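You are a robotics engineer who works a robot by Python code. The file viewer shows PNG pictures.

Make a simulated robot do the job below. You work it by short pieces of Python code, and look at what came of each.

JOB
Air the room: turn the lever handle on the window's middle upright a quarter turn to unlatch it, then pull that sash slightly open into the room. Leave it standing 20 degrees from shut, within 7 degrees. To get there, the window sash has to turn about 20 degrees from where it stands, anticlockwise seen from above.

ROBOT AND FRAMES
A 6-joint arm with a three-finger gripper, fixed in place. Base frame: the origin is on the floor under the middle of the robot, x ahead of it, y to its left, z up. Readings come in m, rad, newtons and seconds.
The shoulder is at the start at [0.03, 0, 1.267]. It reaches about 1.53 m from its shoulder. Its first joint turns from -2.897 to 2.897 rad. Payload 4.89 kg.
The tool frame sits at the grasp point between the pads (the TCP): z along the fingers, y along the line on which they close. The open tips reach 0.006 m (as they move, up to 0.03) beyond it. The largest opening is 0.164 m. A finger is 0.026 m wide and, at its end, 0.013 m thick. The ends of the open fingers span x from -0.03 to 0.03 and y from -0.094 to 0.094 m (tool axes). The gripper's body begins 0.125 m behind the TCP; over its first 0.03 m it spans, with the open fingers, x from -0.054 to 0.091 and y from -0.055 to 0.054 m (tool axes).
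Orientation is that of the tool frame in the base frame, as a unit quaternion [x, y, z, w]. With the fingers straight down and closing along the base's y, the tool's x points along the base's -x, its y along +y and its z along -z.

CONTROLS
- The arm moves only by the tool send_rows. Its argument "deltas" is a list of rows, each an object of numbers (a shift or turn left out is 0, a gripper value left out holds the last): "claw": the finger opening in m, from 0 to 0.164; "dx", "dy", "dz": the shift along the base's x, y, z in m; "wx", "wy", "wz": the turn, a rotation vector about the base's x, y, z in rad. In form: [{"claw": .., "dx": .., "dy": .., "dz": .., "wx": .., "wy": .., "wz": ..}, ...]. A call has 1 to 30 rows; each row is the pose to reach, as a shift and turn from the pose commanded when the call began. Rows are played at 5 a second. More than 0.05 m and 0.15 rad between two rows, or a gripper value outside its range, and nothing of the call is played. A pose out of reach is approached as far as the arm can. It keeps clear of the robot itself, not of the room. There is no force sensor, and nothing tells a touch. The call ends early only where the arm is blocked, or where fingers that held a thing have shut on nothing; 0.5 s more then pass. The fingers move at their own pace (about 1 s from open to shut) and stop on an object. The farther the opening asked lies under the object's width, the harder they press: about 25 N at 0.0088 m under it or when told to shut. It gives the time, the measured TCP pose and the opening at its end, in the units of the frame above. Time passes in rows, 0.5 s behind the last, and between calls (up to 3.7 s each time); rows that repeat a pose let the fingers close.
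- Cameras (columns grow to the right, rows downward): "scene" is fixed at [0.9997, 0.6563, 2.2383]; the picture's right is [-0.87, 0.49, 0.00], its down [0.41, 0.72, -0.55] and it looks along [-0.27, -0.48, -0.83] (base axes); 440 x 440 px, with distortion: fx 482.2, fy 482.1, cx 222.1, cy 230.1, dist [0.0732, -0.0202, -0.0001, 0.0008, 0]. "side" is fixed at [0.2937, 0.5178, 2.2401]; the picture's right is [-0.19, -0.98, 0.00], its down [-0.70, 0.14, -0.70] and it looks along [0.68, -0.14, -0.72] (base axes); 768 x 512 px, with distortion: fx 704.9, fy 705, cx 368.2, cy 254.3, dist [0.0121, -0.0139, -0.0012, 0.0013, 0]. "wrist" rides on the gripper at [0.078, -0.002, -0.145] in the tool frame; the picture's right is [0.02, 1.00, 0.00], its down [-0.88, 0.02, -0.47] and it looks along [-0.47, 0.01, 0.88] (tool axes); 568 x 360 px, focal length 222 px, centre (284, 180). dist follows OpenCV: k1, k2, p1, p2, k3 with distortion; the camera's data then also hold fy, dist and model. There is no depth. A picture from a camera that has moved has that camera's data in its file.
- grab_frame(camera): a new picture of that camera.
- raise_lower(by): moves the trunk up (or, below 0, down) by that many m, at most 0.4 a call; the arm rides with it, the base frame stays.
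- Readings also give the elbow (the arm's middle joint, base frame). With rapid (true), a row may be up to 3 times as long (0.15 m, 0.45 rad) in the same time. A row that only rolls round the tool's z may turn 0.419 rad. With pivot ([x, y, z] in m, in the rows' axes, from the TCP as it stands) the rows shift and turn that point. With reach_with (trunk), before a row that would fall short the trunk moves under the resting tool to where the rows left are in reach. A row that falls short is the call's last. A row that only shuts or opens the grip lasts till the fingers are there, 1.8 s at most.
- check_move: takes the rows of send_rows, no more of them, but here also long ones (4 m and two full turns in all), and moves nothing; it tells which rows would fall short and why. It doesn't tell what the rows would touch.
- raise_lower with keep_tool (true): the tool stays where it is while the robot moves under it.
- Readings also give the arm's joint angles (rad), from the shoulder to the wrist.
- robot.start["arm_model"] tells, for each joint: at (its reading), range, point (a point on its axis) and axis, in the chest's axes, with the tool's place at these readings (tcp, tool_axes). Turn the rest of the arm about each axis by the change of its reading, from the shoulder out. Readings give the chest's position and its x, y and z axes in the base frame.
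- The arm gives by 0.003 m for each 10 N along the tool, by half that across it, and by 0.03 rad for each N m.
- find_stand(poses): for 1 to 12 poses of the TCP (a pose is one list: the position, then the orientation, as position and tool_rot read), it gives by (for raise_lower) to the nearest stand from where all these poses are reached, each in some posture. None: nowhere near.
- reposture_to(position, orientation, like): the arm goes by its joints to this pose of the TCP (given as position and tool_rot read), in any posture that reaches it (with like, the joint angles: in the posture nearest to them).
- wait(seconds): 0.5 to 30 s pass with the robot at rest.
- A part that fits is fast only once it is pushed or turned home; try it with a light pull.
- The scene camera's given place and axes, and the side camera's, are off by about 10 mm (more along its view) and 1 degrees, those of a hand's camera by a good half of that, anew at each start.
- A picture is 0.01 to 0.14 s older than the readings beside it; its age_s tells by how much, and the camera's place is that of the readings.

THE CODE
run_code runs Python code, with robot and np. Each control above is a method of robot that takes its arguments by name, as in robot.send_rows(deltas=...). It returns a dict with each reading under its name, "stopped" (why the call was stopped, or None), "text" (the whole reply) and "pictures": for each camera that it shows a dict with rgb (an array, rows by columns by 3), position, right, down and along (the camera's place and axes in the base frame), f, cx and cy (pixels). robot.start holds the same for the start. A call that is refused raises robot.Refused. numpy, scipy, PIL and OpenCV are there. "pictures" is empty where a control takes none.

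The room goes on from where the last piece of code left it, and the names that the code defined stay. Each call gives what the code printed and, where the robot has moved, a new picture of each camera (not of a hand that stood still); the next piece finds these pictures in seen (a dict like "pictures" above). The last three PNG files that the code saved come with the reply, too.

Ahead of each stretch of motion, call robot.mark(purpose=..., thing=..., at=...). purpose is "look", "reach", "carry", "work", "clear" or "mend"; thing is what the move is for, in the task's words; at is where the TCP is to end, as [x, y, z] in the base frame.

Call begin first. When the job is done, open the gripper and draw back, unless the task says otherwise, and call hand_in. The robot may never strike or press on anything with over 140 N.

Request:
begin()

```text
The code runs in /workdir/runs/start0.
t: 0.0
position: [0.4362, 0.007, 1.6207]
tool_rot: [0.001, 1.0, -0.001, 0.0]
gripper_width: 0.1638
joint angles: [-0.016, -0.4, 0.0, 1.379, 0.0, 1.571, 0.014]
elbow: [-0.2006, -0.0034, 1.8121]
trunk travel left (down, up): [-0.314, 0.076]
chest position: [-0.0006, 0.0005, 1.2662]
chest axes: [[1.0, 0.0004, 0.0], [-0.0004, 1.0, 0.0], [0.0, 0.0, 1.0]]
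at 0 s; pictures: scene, wrist, side
```

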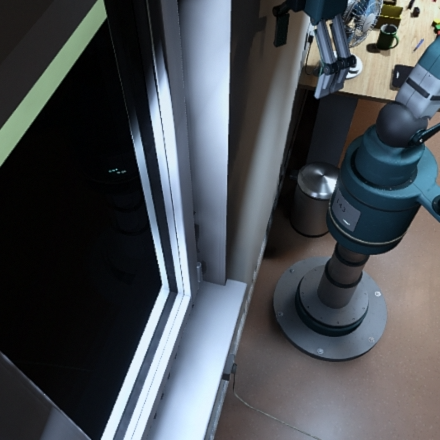

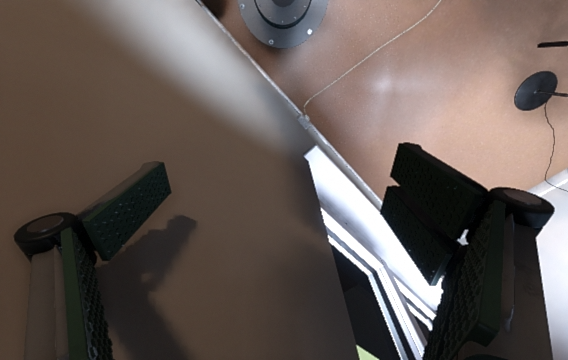

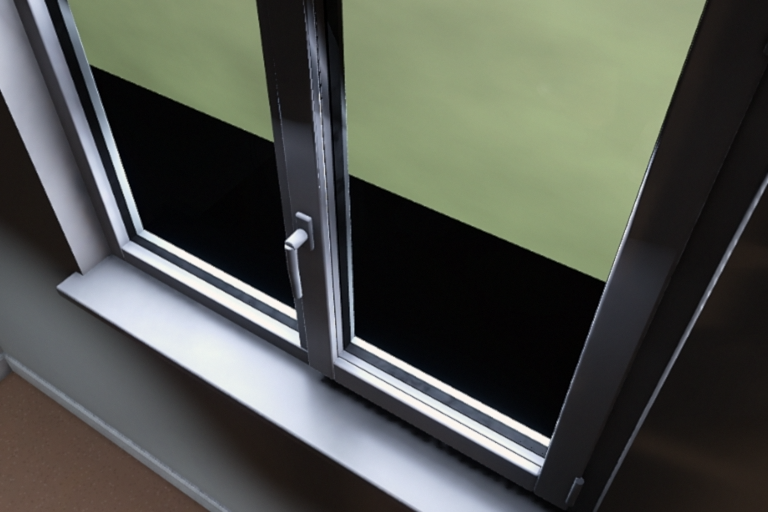

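```python
import cv2, json
from PIL import Image
s=robot.start
print({k:v for k,v in s.items() if k not in('pictures',)})
for k,p in s['pictures'].items():
    print(k,{a:b for a,b in p.items() if a!='rgb'})
    Image.fromarray(p['rgb']).save(f'{k}0.png')
def up(img,name,box=None,f=3,gamma=1.0):
    im=np.asarray(img)
    if box: im=im[box[1]:box[3],box[0]:box[2]]
    im=(255*(im/255.)**gamma).astype(np.uint8)
    im=cv2.resize(im,None,fx=f,fy=f,interpolation=cv2.INTER_CUBIC)
    Image.fromarray(im).save(name)
up(s['pictures']['side']['rgb'],'a.png',None,2,0.55)
up(s['pictures']['scene']['rgb'],'b.png',None,3,0.6)
up(s['pictures']['wrist']['rgb'],'c.png',None,2.5,0.6)
```

```text
{'stopped': None, 'text': 't: 0.0\nposition: [0.4362, 0.007, 1.6207]\ntool_rot: [0.001, 1.0, -0.001, 0.0]\ngripper_width: 0.1638\njoint angles: [-0.016, -0.4, 0.0, 1.379, 0.0, 1.571, 0.014]\nelbow: [-0.2006, -0.0034, 1.8121]\ntrunk travel left (down, up): [-0.314, 0.076]\nchest position: [-0.0006, 0.0005, 1.2662]\nchest axes: [[1.0, 0.0004, 0.0], [-0.0004, 1.0, 0.0], [0.0, 0.0, 1.0]]', 't': 0.0, 'position': [0.4362, 0.007, 1.6207], 'tool_rot': [0.001, 1.0, -0.001, 0.0], 'gripper_width': 0.1638, 'joint angles': [-0.016, -0.4, 0.0, 1.379, 0.0, 1.571, 0.014], 'elbow': [-0.2006, -0.0034, 1.8121], 'trunk travel left (down, up)': [-0.314, 0.076], 'chest position': [-0.0006, 0.0005, 1.2662], 'chest axes': [[1.0, 0.0004, 0.0], [-0.0004, 1.0, 0.0], [0.0, 0.0, 1.0]], 'arm_model': {'at': [-0.01484, -0.39951, 0.0, 1.37846, 0.0, 1.5708, 0.01449], 'range': [[-2.86234, 2.86234], [-0.90757, 1.46608], [0.0, 0.0], [0.48869, 2.9147], [-2.86234, 2.86234], [-2.00713, 2.00713], [-3.00197, 3.00197]], 'point': [[0.03, 0.0, -0.178], [0.03, 0.0, 0.0], [-0.0392, -0.001, 0.1638], [-0.2005, -0.0034, 0.5461], [0.3365, 0.0046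, 0.6508], [0.4365, 0.006, 0.6508], [0.4365, 0.006, 0.5858]], 'axis': [[0.0, 0.0, -1.0], [0.0, 0.0, 0.0], [0.0, 0.0, 0.0], [0.0, 0.0, 0.0], [0.9999, 0.0149, 0.0], [-0.0149, 0.9999, 0.0], [0.0, 0.0, -1.0]], 'slides': [False, False, False, False, False, False, False], 'tcp': [0.4365, 0.006, 0.3538], 'tool_axes': [[-1.0, -0.0005, 0.0], [-0.0005, 1.0, 0.0], [0.0, 0.0, -1.0]]}}
scene {'position': array([0.9997, 0.6563, 2.2383]), 'right': array([-0.869 ,  0.4948,  0.    ]), 'down': array([ 0.4121,  0.7238, -0.5534]), 'along': array([-0.2738, -0.4809, -0.8329]), 'f': 482.2, 'cx': 222.1, 'cy': 230.1, 'fy': 482.1, 'dist': array([ 0.0732, -0.0202, -0.0001,  0.0008,  0.    ]), 'model': 'radial', 'age_s': 0.097}
wrist {'position': array([0.3582, 0.0047, 1.766 ]), 'right': array([-2.220e-02,  9.997e-01, -8.000e-04]), 'down': array([0.8803, 0.0199, 0.474 ]), 'along': array([ 0.4739,  0.0099, -0.8805]), 'f': 221.9, 'cx': 284.0, 'cy': 180.0, 'age_s': 0.046}
side {'position': array([0.2937, 0.5178, 2.2401]), 'right': array([-0.1938, -0.981 ,  0.    ]), 'down': array([-0.7038,  0.139 , -0.6967]), 'along': array([ 0.6835, -0.135 , -0.7174]), 'f': 704.9, 'cx': 368.2, 'cy': 254.3, 'fy': 705.0, 'dist': array([ 0.0121, -0.0139, -0.0012,  0.0013,  0.    ]), 'model': 'radial', 'age_s': 0.047}
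at 0 s; pictures: a.png, b.png, c.png
```

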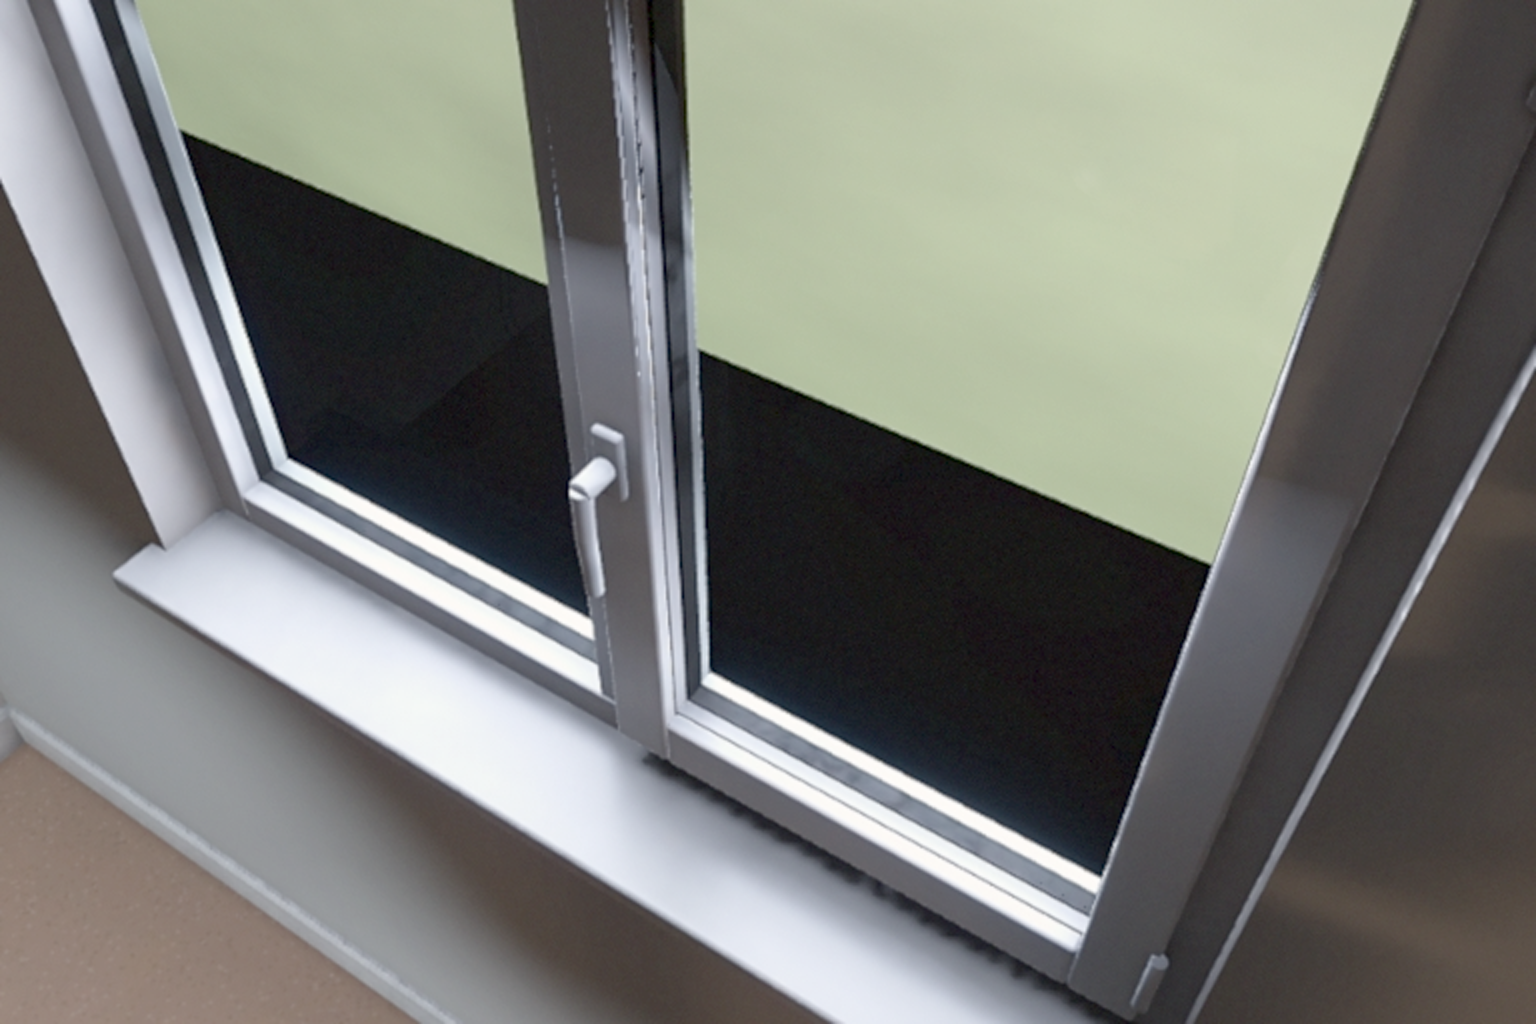

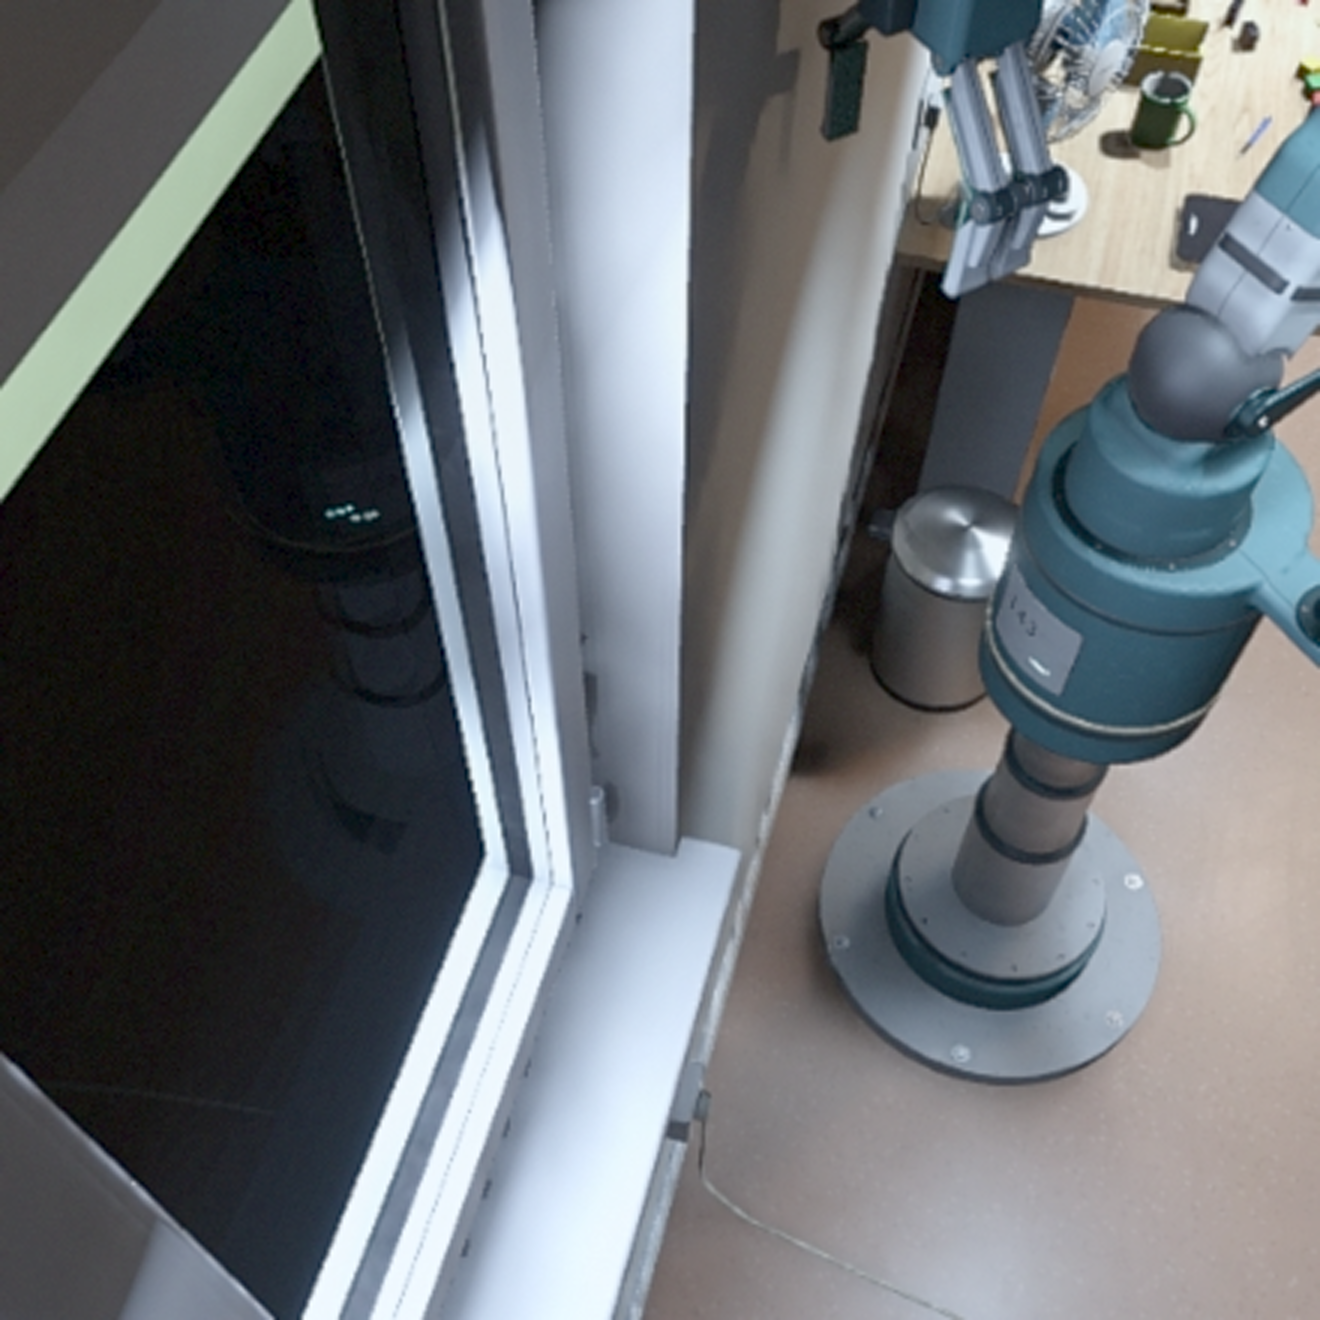

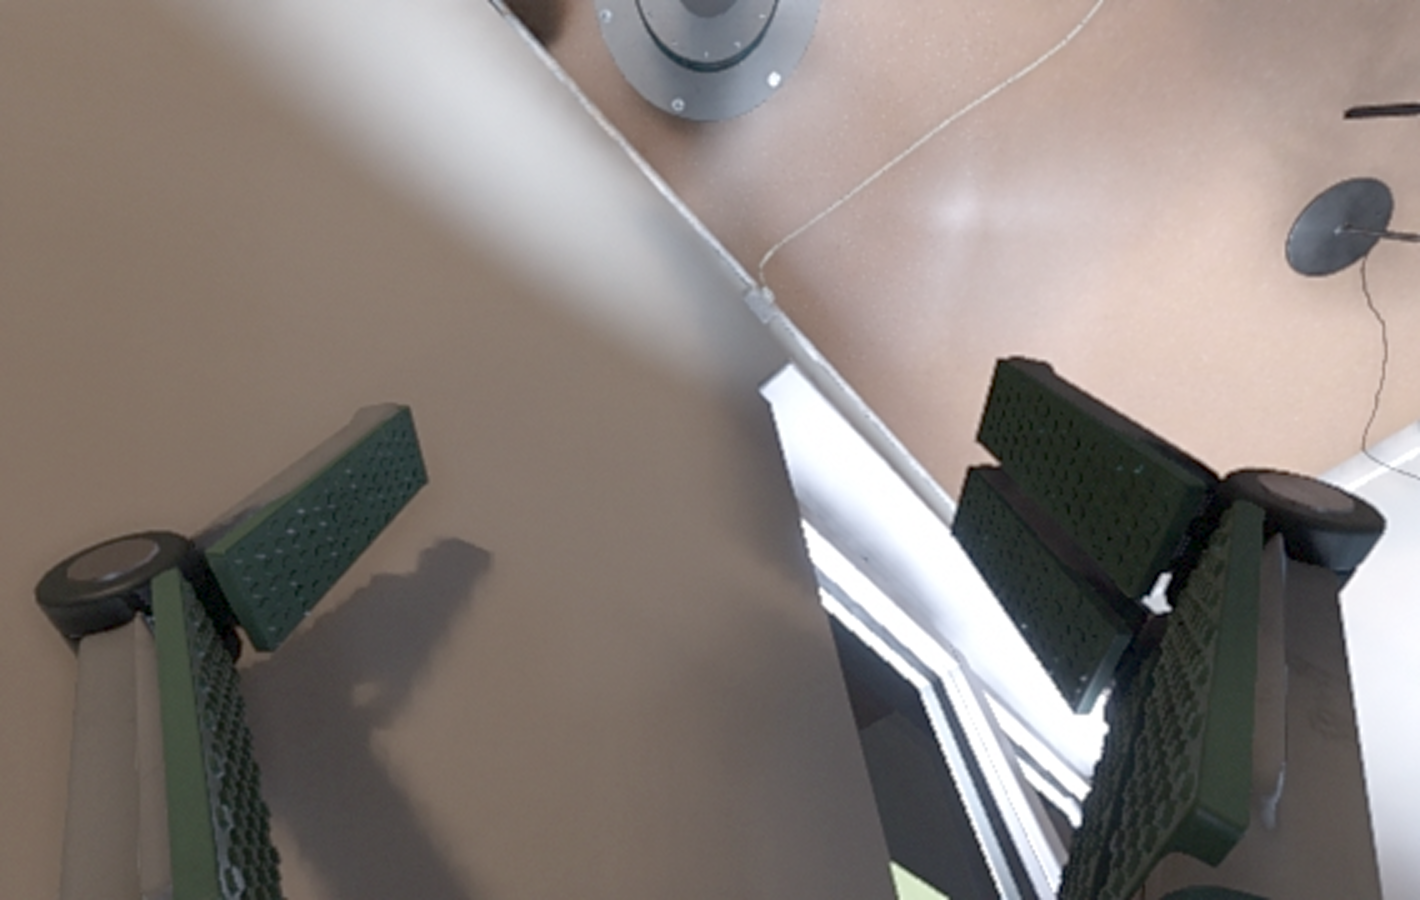

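```python
P0=s['pictures']
def ray(p,u,v):
    fx=p['f']; fy=p.get('fy',fx)
    K=np.array([[fx,0,p['cx']],[0,fy,p['cy']],[0,0,1.]])
    d=np.asarray(p.get('dist',np.zeros(5)),float)
    x,y=cv2.undistortPoints(np.array([[[u,v]]],float),K,d)[0,0]
    r=x*np.asarray(p['right'])+y*np.asarray(p['down'])+np.asarray(p['along'])
    return np.asarray(p['position'],float), r/np.linalg.norm(r)
def proj(p,X):
    X=np.atleast_2d(X)-p['position']
    c=np.stack([X@p['right'],X@p['down'],X@p['along']],1)
    fx=p['f']; fy=p.get('fy',fx)
    K=np.array([[fx,0,p['cx']],[0,fy,p['cy']],[0,0,1.]])
    d=np.asarray(p.get('dist',np.zeros(5)),float)
    return cv2.projectPoints(c.astype(float),np.zeros(3),np.zeros(3),K,d)[0][:,0]
def tri(*rs):
    A=np.zeros((3,3));b=np.zeros(3)
    for o,d in rs:
        M=np.eye(3)-np.outer(d,d);A+=M;b+=M@o
    X=np.linalg.solve(A,b)
    return X,[np.linalg.norm(np.cross(X-o,d)) for o,d in rs]
def onz(r,z):
    o,d=r;return o+d*(z-o[2])/d[2]
def grid(img,name,box,f=10,gamma=0.7,step=10):
    im=np.asarray(img)[box[1]:box[3],box[0]:box[2]]
    im=(255*(im/255.)**gamma).astype(np.uint8)
    im=cv2.resize(im,None,fx=f,fy=f,interpolation=cv2.INTER_CUBIC).copy()
    for x in range((box[0]//step+1)*step,box[2],step):
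        X=int((x-box[0]+.5)*f); cv2.line(im,(X,0),(X,12),(255,255,0),1); cv2.putText(im,str(x),(X-12,24),0,0.4,(255,255,0),1)
        for y in range((box[1]//step+1)*step,box[3],step):
            cv2.circle(im,(X,int((y-box[1]+.5)*f)),1,(255,0,0),-1)
    for y in range((box[1]//step+1)*step,box[3],step):
        Y=int((y-box[1]+.5)*f); cv2.line(im,(0,Y),(12,Y),(255,255,0),1); cv2.putText(im,str(y),(14,Y+4),0,0.4,(255,255,0),1)
    Image.fromarray(im).save(name)
grid(P0['side']['rgb'],'a.png',(260,195,360,310),9)
grid(P0['side']['rgb'],'b.png',(510,410,630,512),9,0.5)
grid(P0['scene']['rgb'],'c.png',(150,240,260,330),10,0.9)
```

```text
at 0 s; pictures: a.png, b.png, c.png
```

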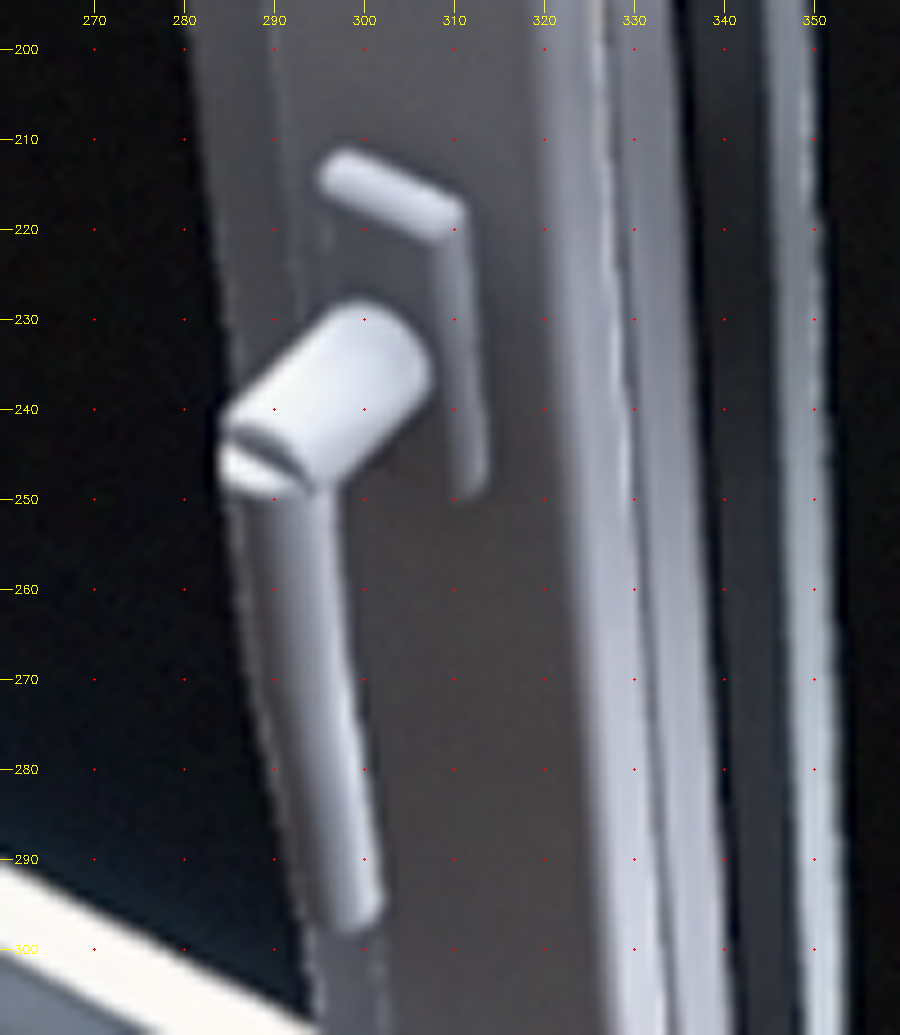

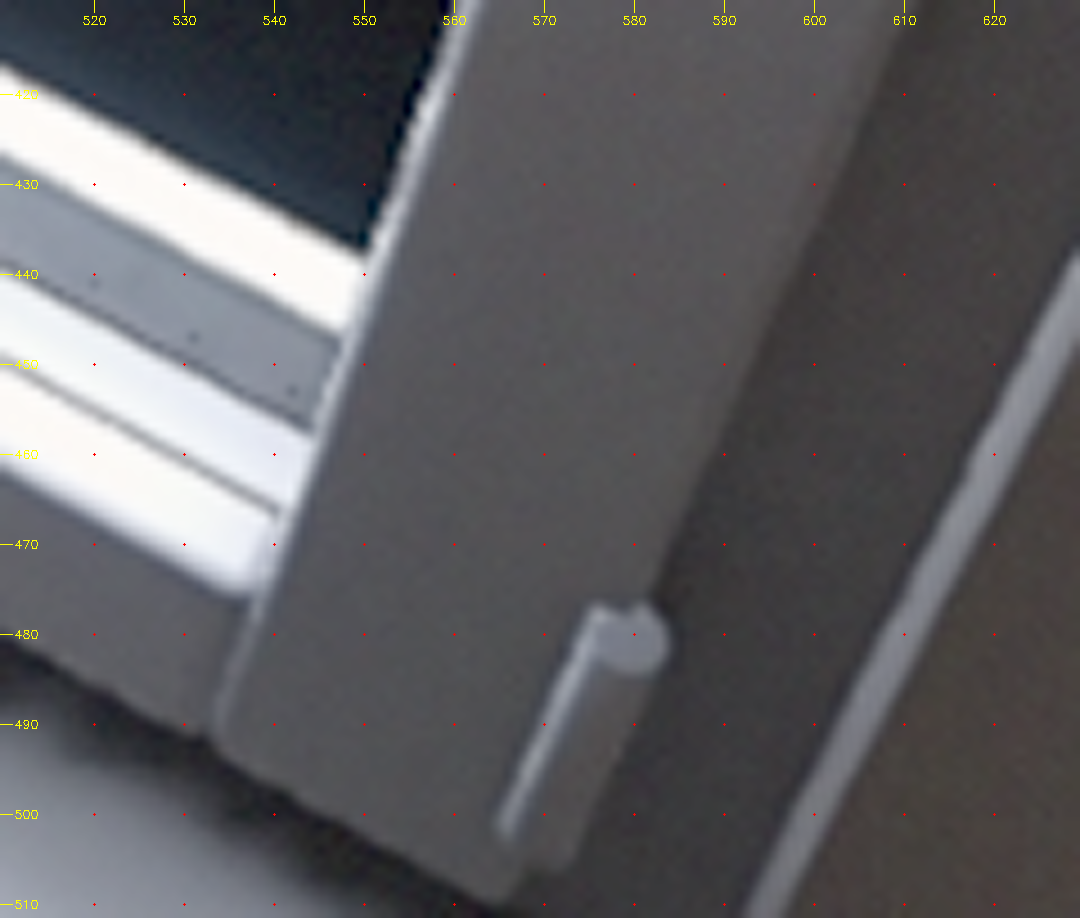

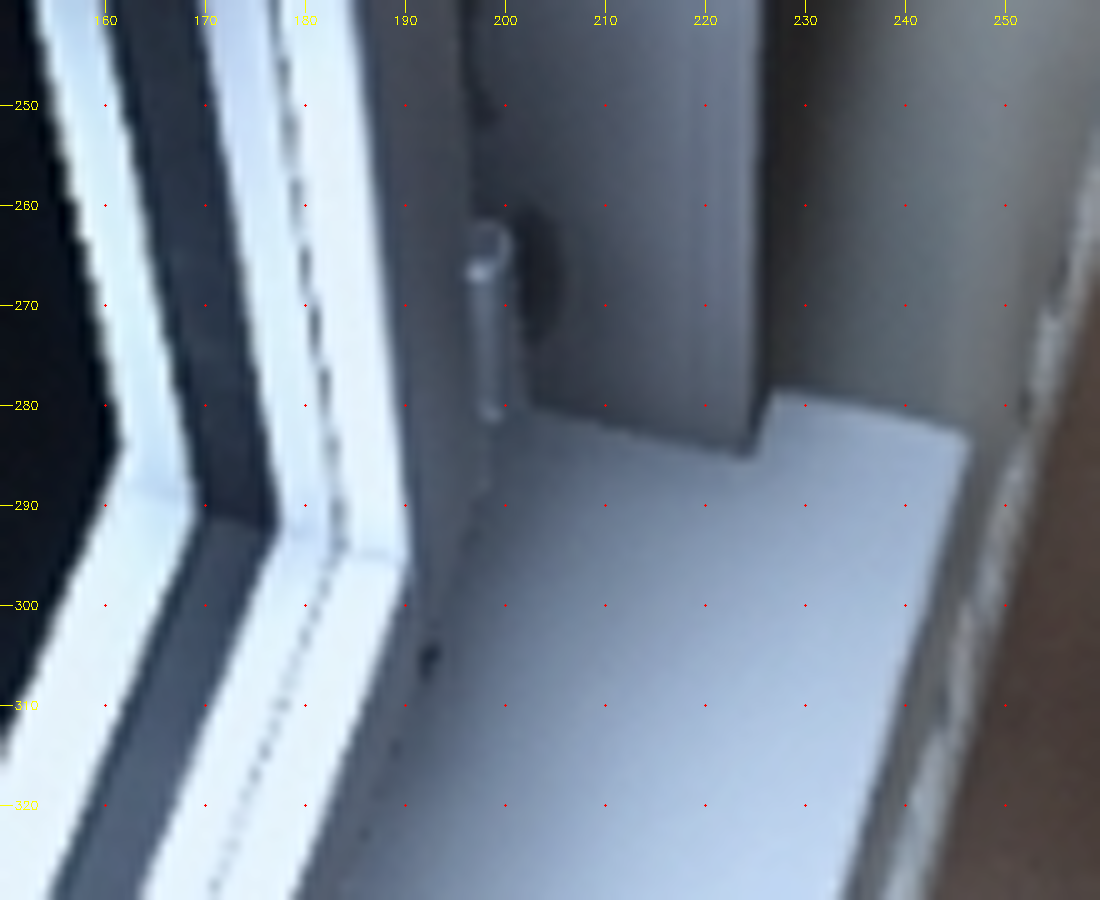

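```python
np.set_printoptions(precision=4,suppress=True)
S,C,W=P0['side'],P0['scene'],P0['wrist']
hinge,e=tri(ray(S,579.5,480.5),ray(C,198.3,264)); print('hinge top',hinge,e)
cor,e=tri(ray(S,537.5,476),ray(C,190.3,296)); print('sash inner corner',cor,e)
sill,e=tri(ray(W,792/2.5,363/2.5),ray(C,246.5,283)); print('sill corner',sill,e)
sill2,e=tri(ray(W,760/2.5,389/2.5),ray(C,227,278.5)); print('sill corner wall',sill2,e)
z=cor[2]
a=onz(ray(S,537.5,476),z); b=onz(ray(S,334,363),z); print(a,b,np.degrees(np.arctan2(*(b-a)[1::-1])))
a=onz(ray(C,190.3,296),z); b=onz(ray(C,425/3,1318/3),z); print(a,b,np.degrees(np.arctan2(*(b-a)[1::-1])))
z=sill[2]
a=onz(ray(S,418,511),z); b=onz(ray(S,57,288),z); print(a,b,np.degrees(np.arctan2(*(b-a)[1::-1])))
a=onz(ray(C,246.5,283),z); b=onz(ray(C,611/3,1318/3),z); print(a,b,np.degrees(np.arctan2(*(b-a)[1::-1])))
for uv in [(500,0),(760,290),(950,510)]: print(onz(ray(W,uv[0]/2.5,uv[1]/2.5),0.05))
print('lamp',onz(ray(W,536,91),0))
print(proj(C,[[0,0,0],[0.03,0,1.267],s['position']]))
print(proj(W,[[0,0,0],s['position']]))
grid(S['rgb'],'a.png',(280,310,390,400),10,0.8)
grid(S['rgb'],'b.png',(40,220,160,310),9,0.8)
```

```text
hinge top [0.7503 0.0855 1.16  ] [np.float64(0.007812812726285144), np.float64(0.007812812726285133)]
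sash inner corner [0.799  0.1272 1.0971] [np.float64(0.007514037928601024), np.float64(0.007514037928601059)]
sill corner [0.6234 0.1312 0.9982] [np.float64(0.0031228361188884468), np.float64(0.00312283611888855)]
sill corner wall [0.6648 0.0887 0.9959] [np.float64(0.004378545435042053), np.float64(0.0043785454350418005)]
[0.8014 0.1193 1.0971] [1.1035 0.4265 1.0971] 45.48102536254277
[0.7983 0.1353 1.0971] [1.0484 0.3868 1.0971] 45.159766889906734
[0.8228 0.3215 0.9982] [1.5099 1.0219 0.9982] 45.54937425134774
[0.6214 0.1337 0.9982] [0.9252 0.4367 0.9982] 44.9314638317458
[ 0.0437 -0.5172  0.05  ]
[0.7259 0.1637 0.05  ]
[1.5155 0.9243 0.05  ]
lamp [0.5158 1.879  0.    ]
[[329.6076 299.5629]
 [404.4086 111.4987]
 [305.9283  50.8679]]
[[284.7475  -4.6277]
 [284.9202 179.7806]]
at 0 s; pictures: a.png, b.png
```

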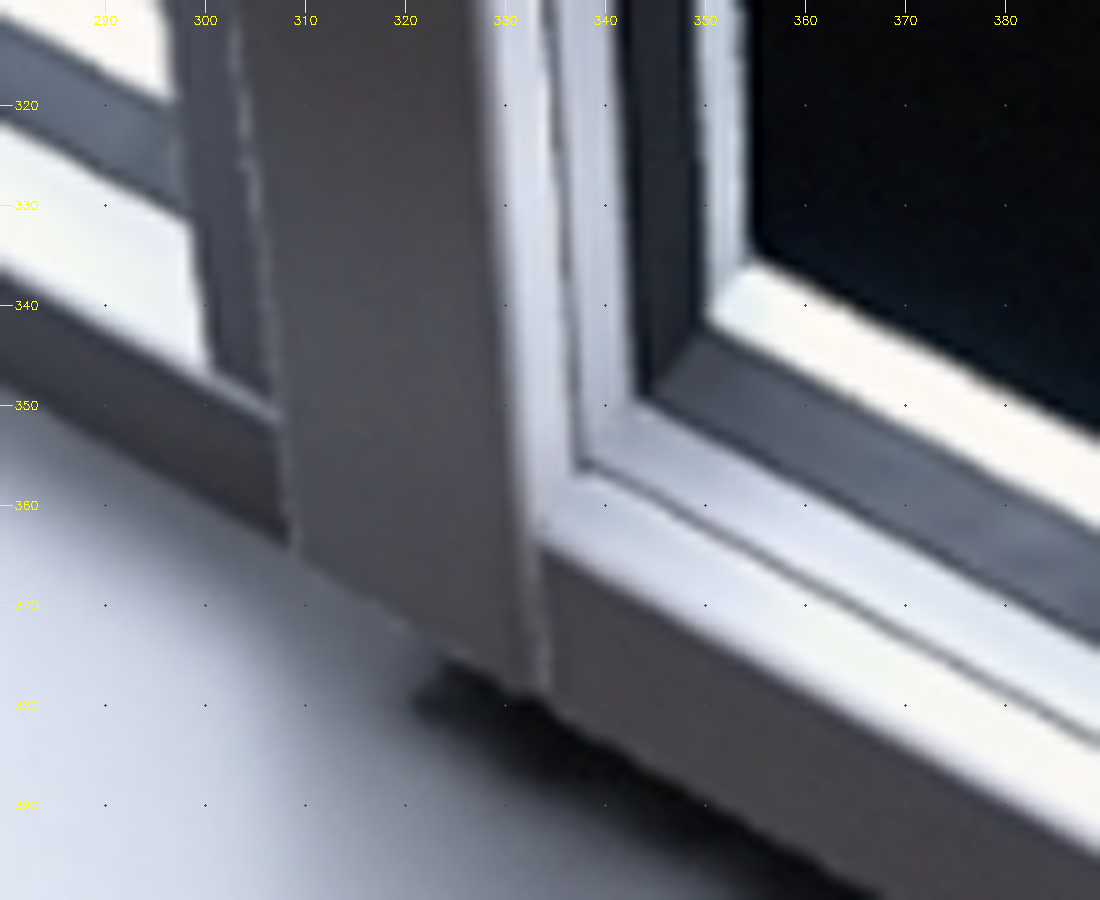

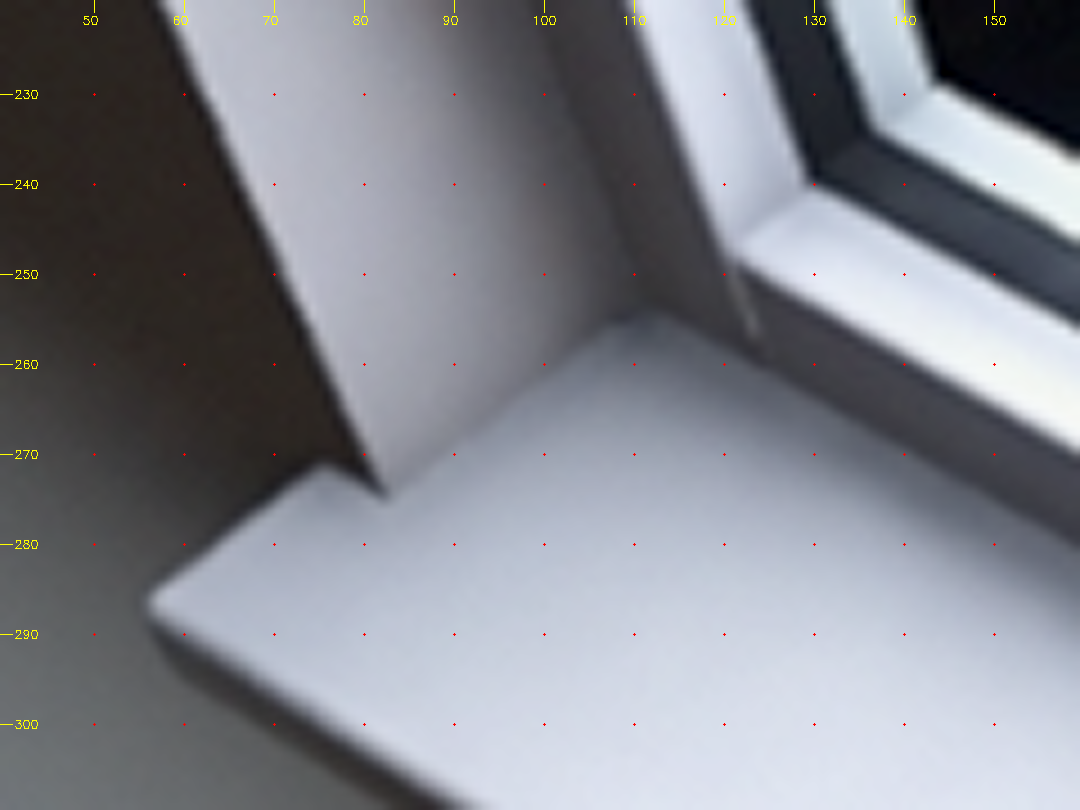

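```python
th=np.radians(45.2)
U=np.array([np.cos(th),np.sin(th),0]);N=np.array([-np.sin(th),np.cos(th),0]);Z=np.array([0,0,1.])
def w(X): return np.array([X@U,X@N,X[2]])
def b_(a): return a[0]*U+a[1]*N+a[2]*Z
def onn(r,n):
    o,d=r;return o+d*(n-o@N)/(d@N)
print('hinge',w(hinge),'cor',w(cor),'sill',w(sill),w(sill2), 'tcp',w(np.array(s['position'])))
nf=w(onz(ray(S,333,364),cor[2]))[1];print(nf)
for name,uv,dn in [('ros top back L',(297.5,211),0),('ros top back R',(311.5,217.5),0),('ros bot back R',(313.8,248),0),('ros top front R',(308,221.5),0.01),('neck base',(301.5,234.5),0.01),('neck end',(289.5,245.5),0.05),('neck end',(289.5,245.5),0.045),('lever end',(298,296),0.045),('lever end',(298,296),0.04),('stile L',(290,210),0),('stile R',(320,210),0),('stile Lb',(309,365),0),('stile Rb',(333,379),0),('hinge',(579.5,480.5),0.005),('stile far R',(565,510),0)]:
    X=onn(ray(S,*uv),nf+dn);print(name,w(X),X)
print('reveal R',w(onz(ray(C,224.5,285.5),0.997)),w(onz(ray(C,202,280.5),0.997)),'reveal L',w(onz(ray(S,82.5,275),0.997)),w(onz(ray(S,112,254),0.997)))
print(robot.start['arm_model'])
```

```text
hinge [ 0.5894 -0.4721  1.16  ] cor [ 0.6532 -0.4773  1.0971] sill [ 0.5324 -0.3499  0.9982] [ 0.5314 -0.4093  0.9959] tcp [ 0.3123 -0.3046  1.6207]
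-0.47946238642483874
ros top back L [ 1.1338 -0.4795  1.4757] [1.1391 0.4667 1.4757]
ros top back R [ 1.1057 -0.4795  1.4759] [1.1193 0.4467 1.4759]
ros bot back R [ 1.1059 -0.4795  1.4068] [1.1195 0.4469 1.4068]
ros top front R [ 1.1052 -0.4695  1.4753] [1.1119 0.4534 1.4753]
neck base [ 1.1213 -0.4695  1.4379] [1.1232 0.4649 1.4379]
neck end [ 1.1135 -0.4295  1.4502] [1.0894 0.4875 1.4502]
neck end [ 1.1181 -0.4345  1.4435] [1.0961 0.4873 1.4435]
lever end [ 1.1118 -0.4345  1.3245] [1.0917 0.4828 1.3245]
lever end [ 1.1163 -0.4395  1.3167] [1.0984 0.4825 1.3167]
stile L [ 1.1497 -0.4795  1.4699] [1.1503 0.4779 1.4699]
stile R [ 1.0874 -0.4795  1.5012] [1.1064 0.4337 1.5012]
stile Lb [ 1.1433 -0.4795  1.0444] [1.1458 0.4734 1.0444]
stile Rb [ 1.0828 -0.4795  1.0434] [1.1032 0.4304 1.0434]
hinge [ 0.5853 -0.4745  1.1692] [0.7491 0.081  1.1692]
stile far R [ 0.5867 -0.4795  1.0492] [0.7536 0.0785 1.0492]
reveal R [ 0.5565 -0.4059  0.997 ] [ 0.5579 -0.4728  0.997 ] reveal L [ 1.773  -0.4129  0.997 ] [ 1.7678 -0.5005  0.997 ]
{'at': [-0.01484, -0.39951, 0.0, 1.37846, 0.0, 1.5708, 0.01449], 'range': [[-2.86234, 2.86234], [-0.90757, 1.46608], [0.0, 0.0], [0.48869, 2.9147], [-2.86234, 2.86234], [-2.00713, 2.00713], [-3.00197, 3.00197]], 'point': [[0.03, 0.0, -0.178], [0.03, 0.0, 0.0], [-0.0392, -0.001, 0.1638], [-0.2005, -0.0034, 0.5461], [0.3365, 0.0046, 0.6508], [0.4365, 0.006, 0.6508], [0.4365, 0.006, 0.5858]], 'axis': [[0.0, 0.0, -1.0], [0.0, 0.0, 0.0], [0.0, 0.0, 0.0], [0.0, 0.0, 0.0], [0.9999, 0.0149, 0.0], [-0.0149, 0.9999, 0.0], [0.0, 0.0, -1.0]], 'slides': [False, False, False, False, False, False, False], 'tcp': [0.4365, 0.006, 0.3538], 'tool_axes': [[-1.0, -0.0005, 0.0], [-0.0005, 1.0, 0.0], [0.0, 0.0, -1.0]]}
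at 0 s; pictures: none, as the robot has not moved
```

```python
from scipy.spatial.transform import Rotation as Rot
cmd={'p':np.array(s['position']),'R':Rot.from_quat(s['tool_rot'])}
Rg=Rot.from_matrix(np.stack([-Z,U,-N],1))
def mkrows(poses,claw=None):
    rows=[]
    for i,(p,R) in enumerate(poses):
        d=p-cmd['p'];r=(R*cmd['R'].inv()).as_rotvec()
        row=dict(dx=d[0],dy=d[1],dz=d[2],wx=r[0],wy=r[1],wz=r[2])
        if claw is not None:
            c=claw[i] if hasattr(claw,'__len__') else claw
            if c is not None: row['claw']=c
        rows.append({k:float(v) for k,v in row.items()})
    return rows
def steps(poses):
    ps=[(cmd['p'],cmd['R'])]+list(poses)
    return max(np.linalg.norm(a[0]-b[0]) for a,b in zip(ps,ps[1:])),max((a[1]*b[1].inv()).magnitude() for a,b in zip(ps,ps[1:]))
def ease(n,a=0.25):
    t=np.linspace(0,1,2001);v=np.minimum(1,np.minimum(t,1-t)/a);v=np.sin(v*np.pi/2);c=np.cumsum(v);c/=c[-1]
    return np.interp(np.arange(1,n+1)/n,t,c)
def bez(pts,ss):
    from math import comb
    t=np.linspace(0,1,500)[:,None];n=len(pts)-1
    c=sum(comb(n,i)*t**i*(1-t)**(n-i)*np.asarray(p) for i,p in enumerate(pts))
    L=np.r_[0,np.cumsum(np.linalg.norm(np.diff(c,axis=0),axis=1))];L/=L[-1]
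    return np.stack([np.interp(ss,L,c[:,k]) for k in range(3)],1)
def slerp(A,B,t): return Rot.from_rotvec((B*A.inv()).as_rotvec()*t)*A
hand=np.array([[x,y,z] for xs,ys,z in [((-.03,.03),(-.094,.094),.006),((-.03,.03),(-.05,.05),.03),((-.035,.035),(-.11,.11),-.05),((-.054,.091),(-.055,.055),-.125),((-.06,.12),(-.06,.06),-.17)] for x in xs for y in ys])
ss=ease(26,0.22)
p1=b_([1.05,-0.27,1.385])
pp=bez([cmd['p'],b_([0.45,-0.17,1.60]),b_([0.85,-0.17,1.42]),p1],ss)
poses=[(p,slerp(cmd['R'],Rg,t)) for p,t in zip(pp,ss)]
print(steps(poses))
print([round(float(((R.apply(hand)+p)@N).min()+0.407),3) for p,R in [(cmd['p'],cmd['R'])]+poses])
print(robot.check_move(deltas=mkrows(poses))['text'])
ax=b_([1.119,-0.436,1.441]);hg=b_([0.587,-0.474,1.441])
g=ax-0.07*Z
Rt=Rot.from_rotvec(N*np.pi/2);print('lever after',w(Rt.apply(-Z)))
g2=ax+Rt.apply(g-ax);R2=Rt*Rg
Ro=Rot.from_rotvec(Z*np.radians(20));g3=hg+Ro.apply(g2-hg);R3=Ro*R2
g4=g3-0.12*R3.apply([0,0,1])
print(robot.find_stand(poses=[[float(x) for x in (*p,*R.as_quat())] for p,R in[(p1,Rg),(g,Rg),(g2,R2),(g3,R3),(g4,R3)]])['text'])
print(robot.check_move(deltas=mkrows(poses[3::4]+[(p1,Rg),(g,Rg),(g2,R2),(g3,R3),(g4,R3)]))['text'])
```

```text
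(np.float64(0.03695407946241962), 0.07851985719472626)
[0.0, 0.004, 0.016, 0.033, 0.053, 0.073, 0.09, 0.103, 0.114, 0.123, 0.132, 0.139, 0.145, 0.15, 0.152, 0.152, 0.152, 0.15, 0.148, 0.145, 0.14, 0.135, 0.128, 0.12, 0.113, 0.109, 0.107]
every row is in reach
lever after [-1.  0. -0.]
by: 0.0
every row is in reach
at 0 s; pictures: scene, wrist, side
```

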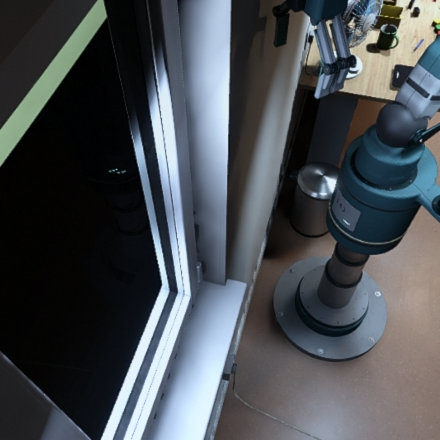

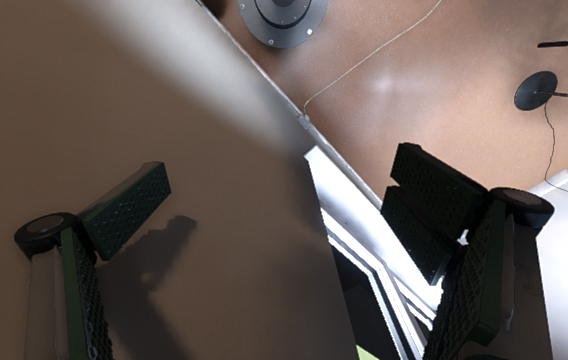

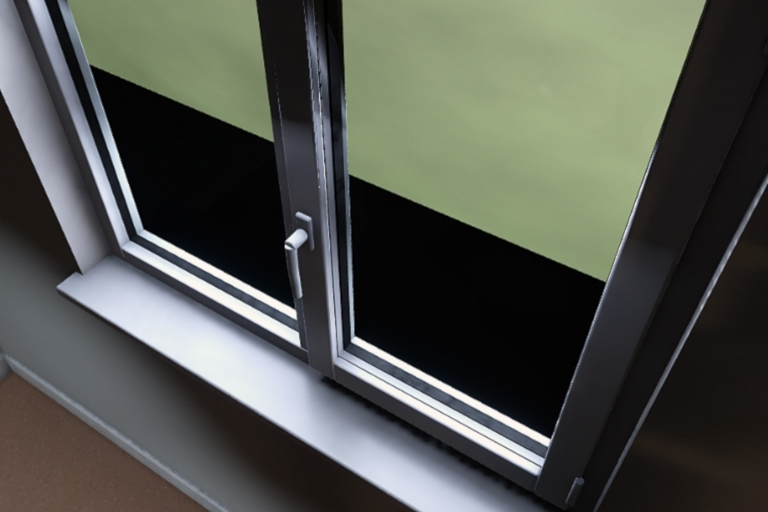

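```python
log=[]
def go(poses,claw=None,**kw):
    r=robot.send_rows(deltas=mkrows(poses,claw),**kw)
    cmd['p'],cmd['R']=poses[-1]
    print(r['text'])
    Rm=Rot.from_quat(r['tool_rot'])
    print('stopped',r['stopped'],'w',w(np.array(r['position'])),'err',w(np.array(r['position'])-cmd['p']),'rot err',w((Rm*cmd['R'].inv()).as_rotvec()))
    log.append(r);return r
p1=b_([1.06,-0.28,1.385])
pp=bez([cmd['p'],b_([0.42,-0.17,1.60]),b_([0.90,-0.17,1.42]),p1],ss)
poses=[(p,slerp(cmd['R'],Rg,t)) for p,t in zip(pp,ss)]
claw=[None]*6+list(np.linspace(0.158,0.07,20))
robot.mark(purpose='reach',thing='lever handle',at=[float(x) for x in p1])
r1=go(poses,claw)
```

```text
t: 5.7
position: [0.946, 0.5531, 1.3846]
tool_rot: [0.269, 0.654, -0.271, 0.653]
gripper_width: 0.0696
joint angles: [-0.826, 0.88, 0.0, 2.065, -1.569, 1.606, 1.566]
elbow: [0.341, 0.3364, 1.6439]
joints allow a turn about the tool's z of: [1.396, -4.538]
trunk travel left (down, up): [-0.314, 0.076]
chest position: [-0.0006, 0.0005, 1.2662]
chest axes: [[1.0, -0.0001, 0.0], [0.0001, 1.0, 0.0], [0.0, 0.0, 1.0]]
stopped None w [ 1.059  -0.2815  1.3846] err [-0.001  -0.0015 -0.0004] rot err [ 0.0002  0.0032 -0.0017]
at 6 s; pictures: scene, wrist, side
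```

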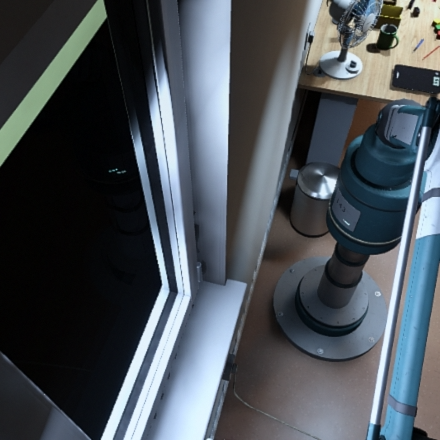

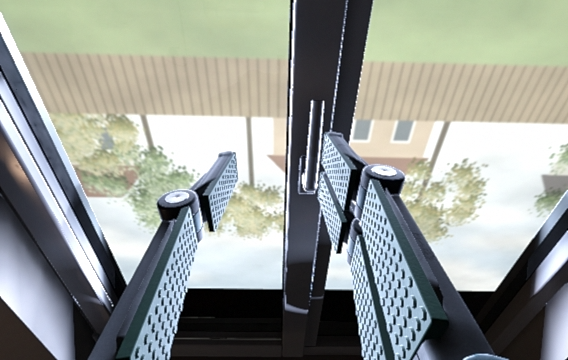

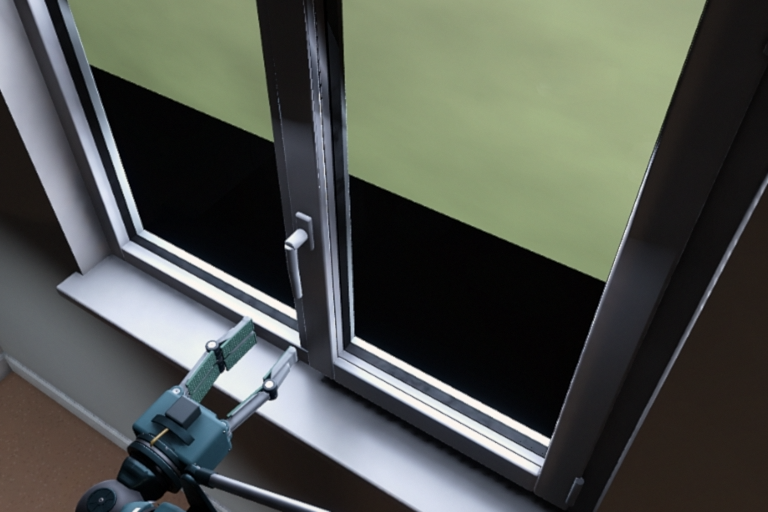

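```python
P1=dict(seen);W1=P1['wrist'];S1=P1['side']
print({a:b for a,b in W1.items() if a!='rgb'})
def avg(cam,n=6):
    fr=[robot.grab_frame(camera=cam)['pictures'][cam] for _ in range(n)]
    p=dict(fr[-1]);p['rgb']=np.mean([f['rgb'] for f in fr],0).astype(np.uint8);return p
grid(W1['rgb'],'a.png',(275,85,365,215),8,0.6)
grid(S1['rgb'],'b.png',(190,300,320,410),8,0.8)
grid(W1['rgb'],'c.png',(150,110,420,270),5,0.8)
print(proj(W1,[ax,ax-0.125*Z]))
```

```text
{'position': array([0.8414, 0.6544, 1.3083]), 'right': array([ 0.704 ,  0.7097, -0.0265]), 'down': array([-0.3183,  0.3487,  0.8815]), 'along': array([ 0.6348, -0.6121,  0.4714]), 'f': 221.9, 'cx': 284.0, 'cy': 180.0, 'age_s': 0.033}
[[323.2965 164.3688]
 [334.6359  70.0588]]
at 6 s; pictures: a.png, b.png, c.png
```

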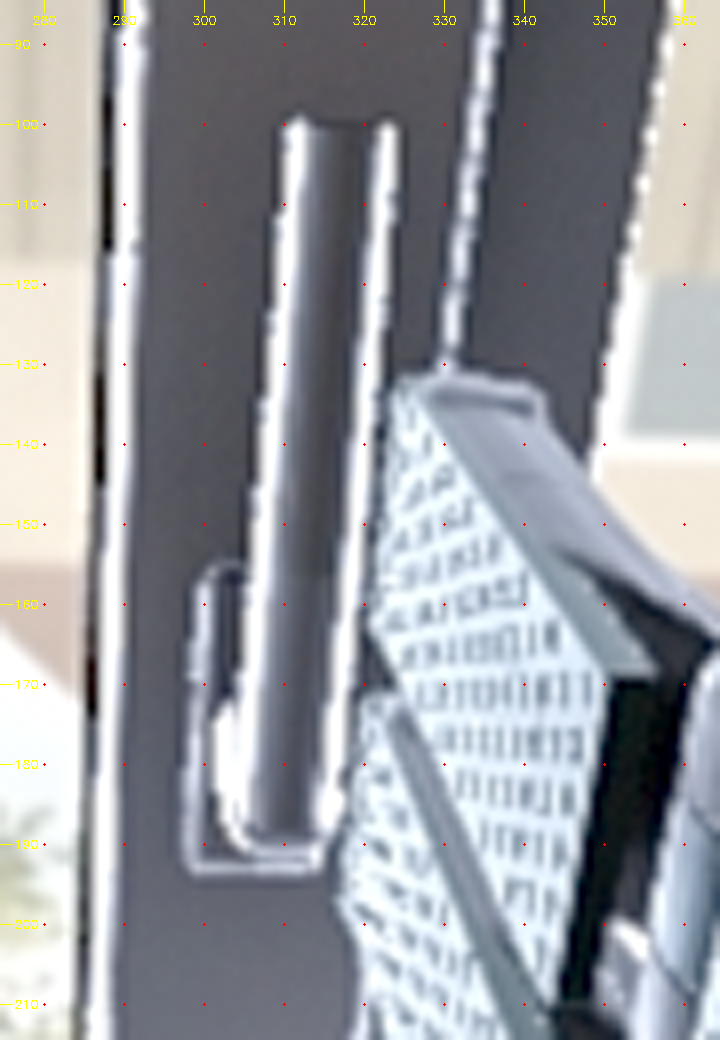

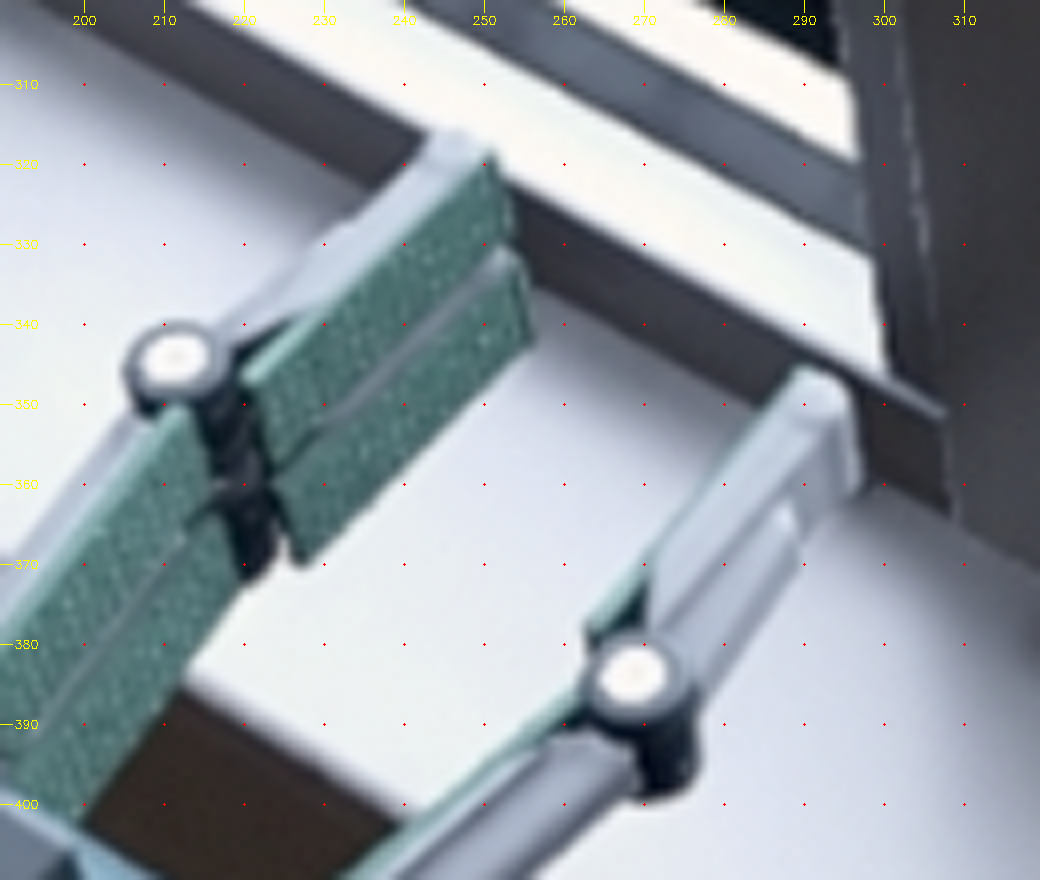

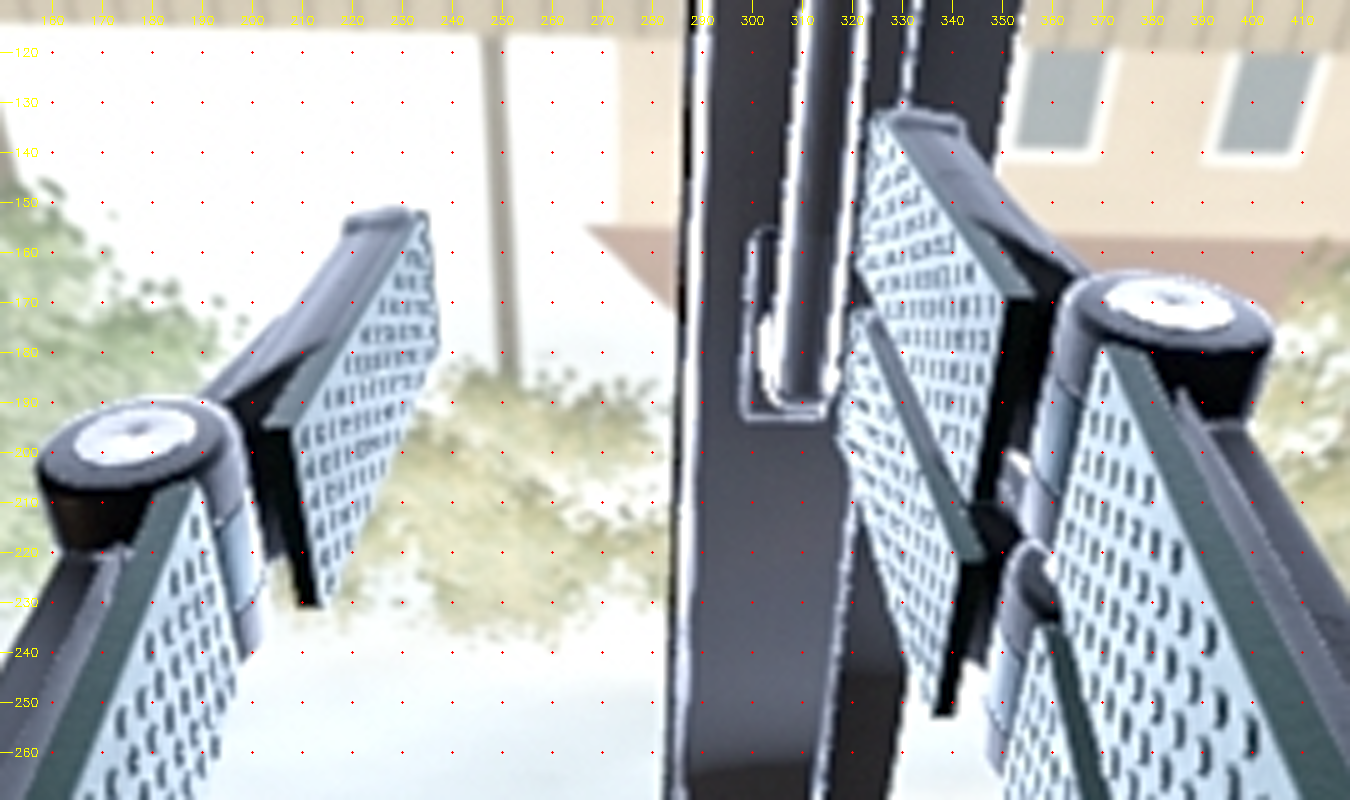

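```python
print(tri(ray(W1,317,100),ray(S,298,295.5)), w(tri(ray(W1,317,100),ray(S,298,295.5))[0]))
print(w(tri(ray(W1,309.5,185),ray(S,289.5,245.5))[0]))
T1=(np.array(r1['position']),Rot.from_quat(r1['tool_rot']))
tips=np.array([[.03,.0348,.026],[.004,.0348,.026],[-.004,.0348,.026],[-.03,.0348,.026],[.013,-.0348,.026],[-.013,-.0348,.026]])
print(proj(W1,T1[0]+T1[1].apply(tips)));print(proj(S,T1[0]+T1[1].apply(tips)))
grid(W['rgb'],'a.png',(140,130,440,240),5,0.55)
grid(W['rgb'],'b.png',(290,130,460,360),5,1.0)
grid(W1['rgb'],'c.png',(0,0,568,360),3,0.6,20)
```

```text
(array([1.0719, 0.4837, 1.3486]), [np.float64(0.00015261360425298967), np.float64(0.00015261360425310798)]) [ 1.0985 -0.4198  1.3486]
[ 1.1003 -0.4172  1.4669]
[[328.9387 129.6516]
 [325.249  160.3353]
 [324.2097 168.9781]
 [321.1003 194.8362]
 [241.2429 148.3619]
 [243.2619 176.7254]]
[[256.3126 339.423 ]
 [254.3499 329.1079]
 [253.7324 325.8626]
 [251.6793 315.0731]
 [290.4363 352.9503]
 [289.0069 342.489 ]]
at 6 s; pictures: a.png, b.png, c.png
```

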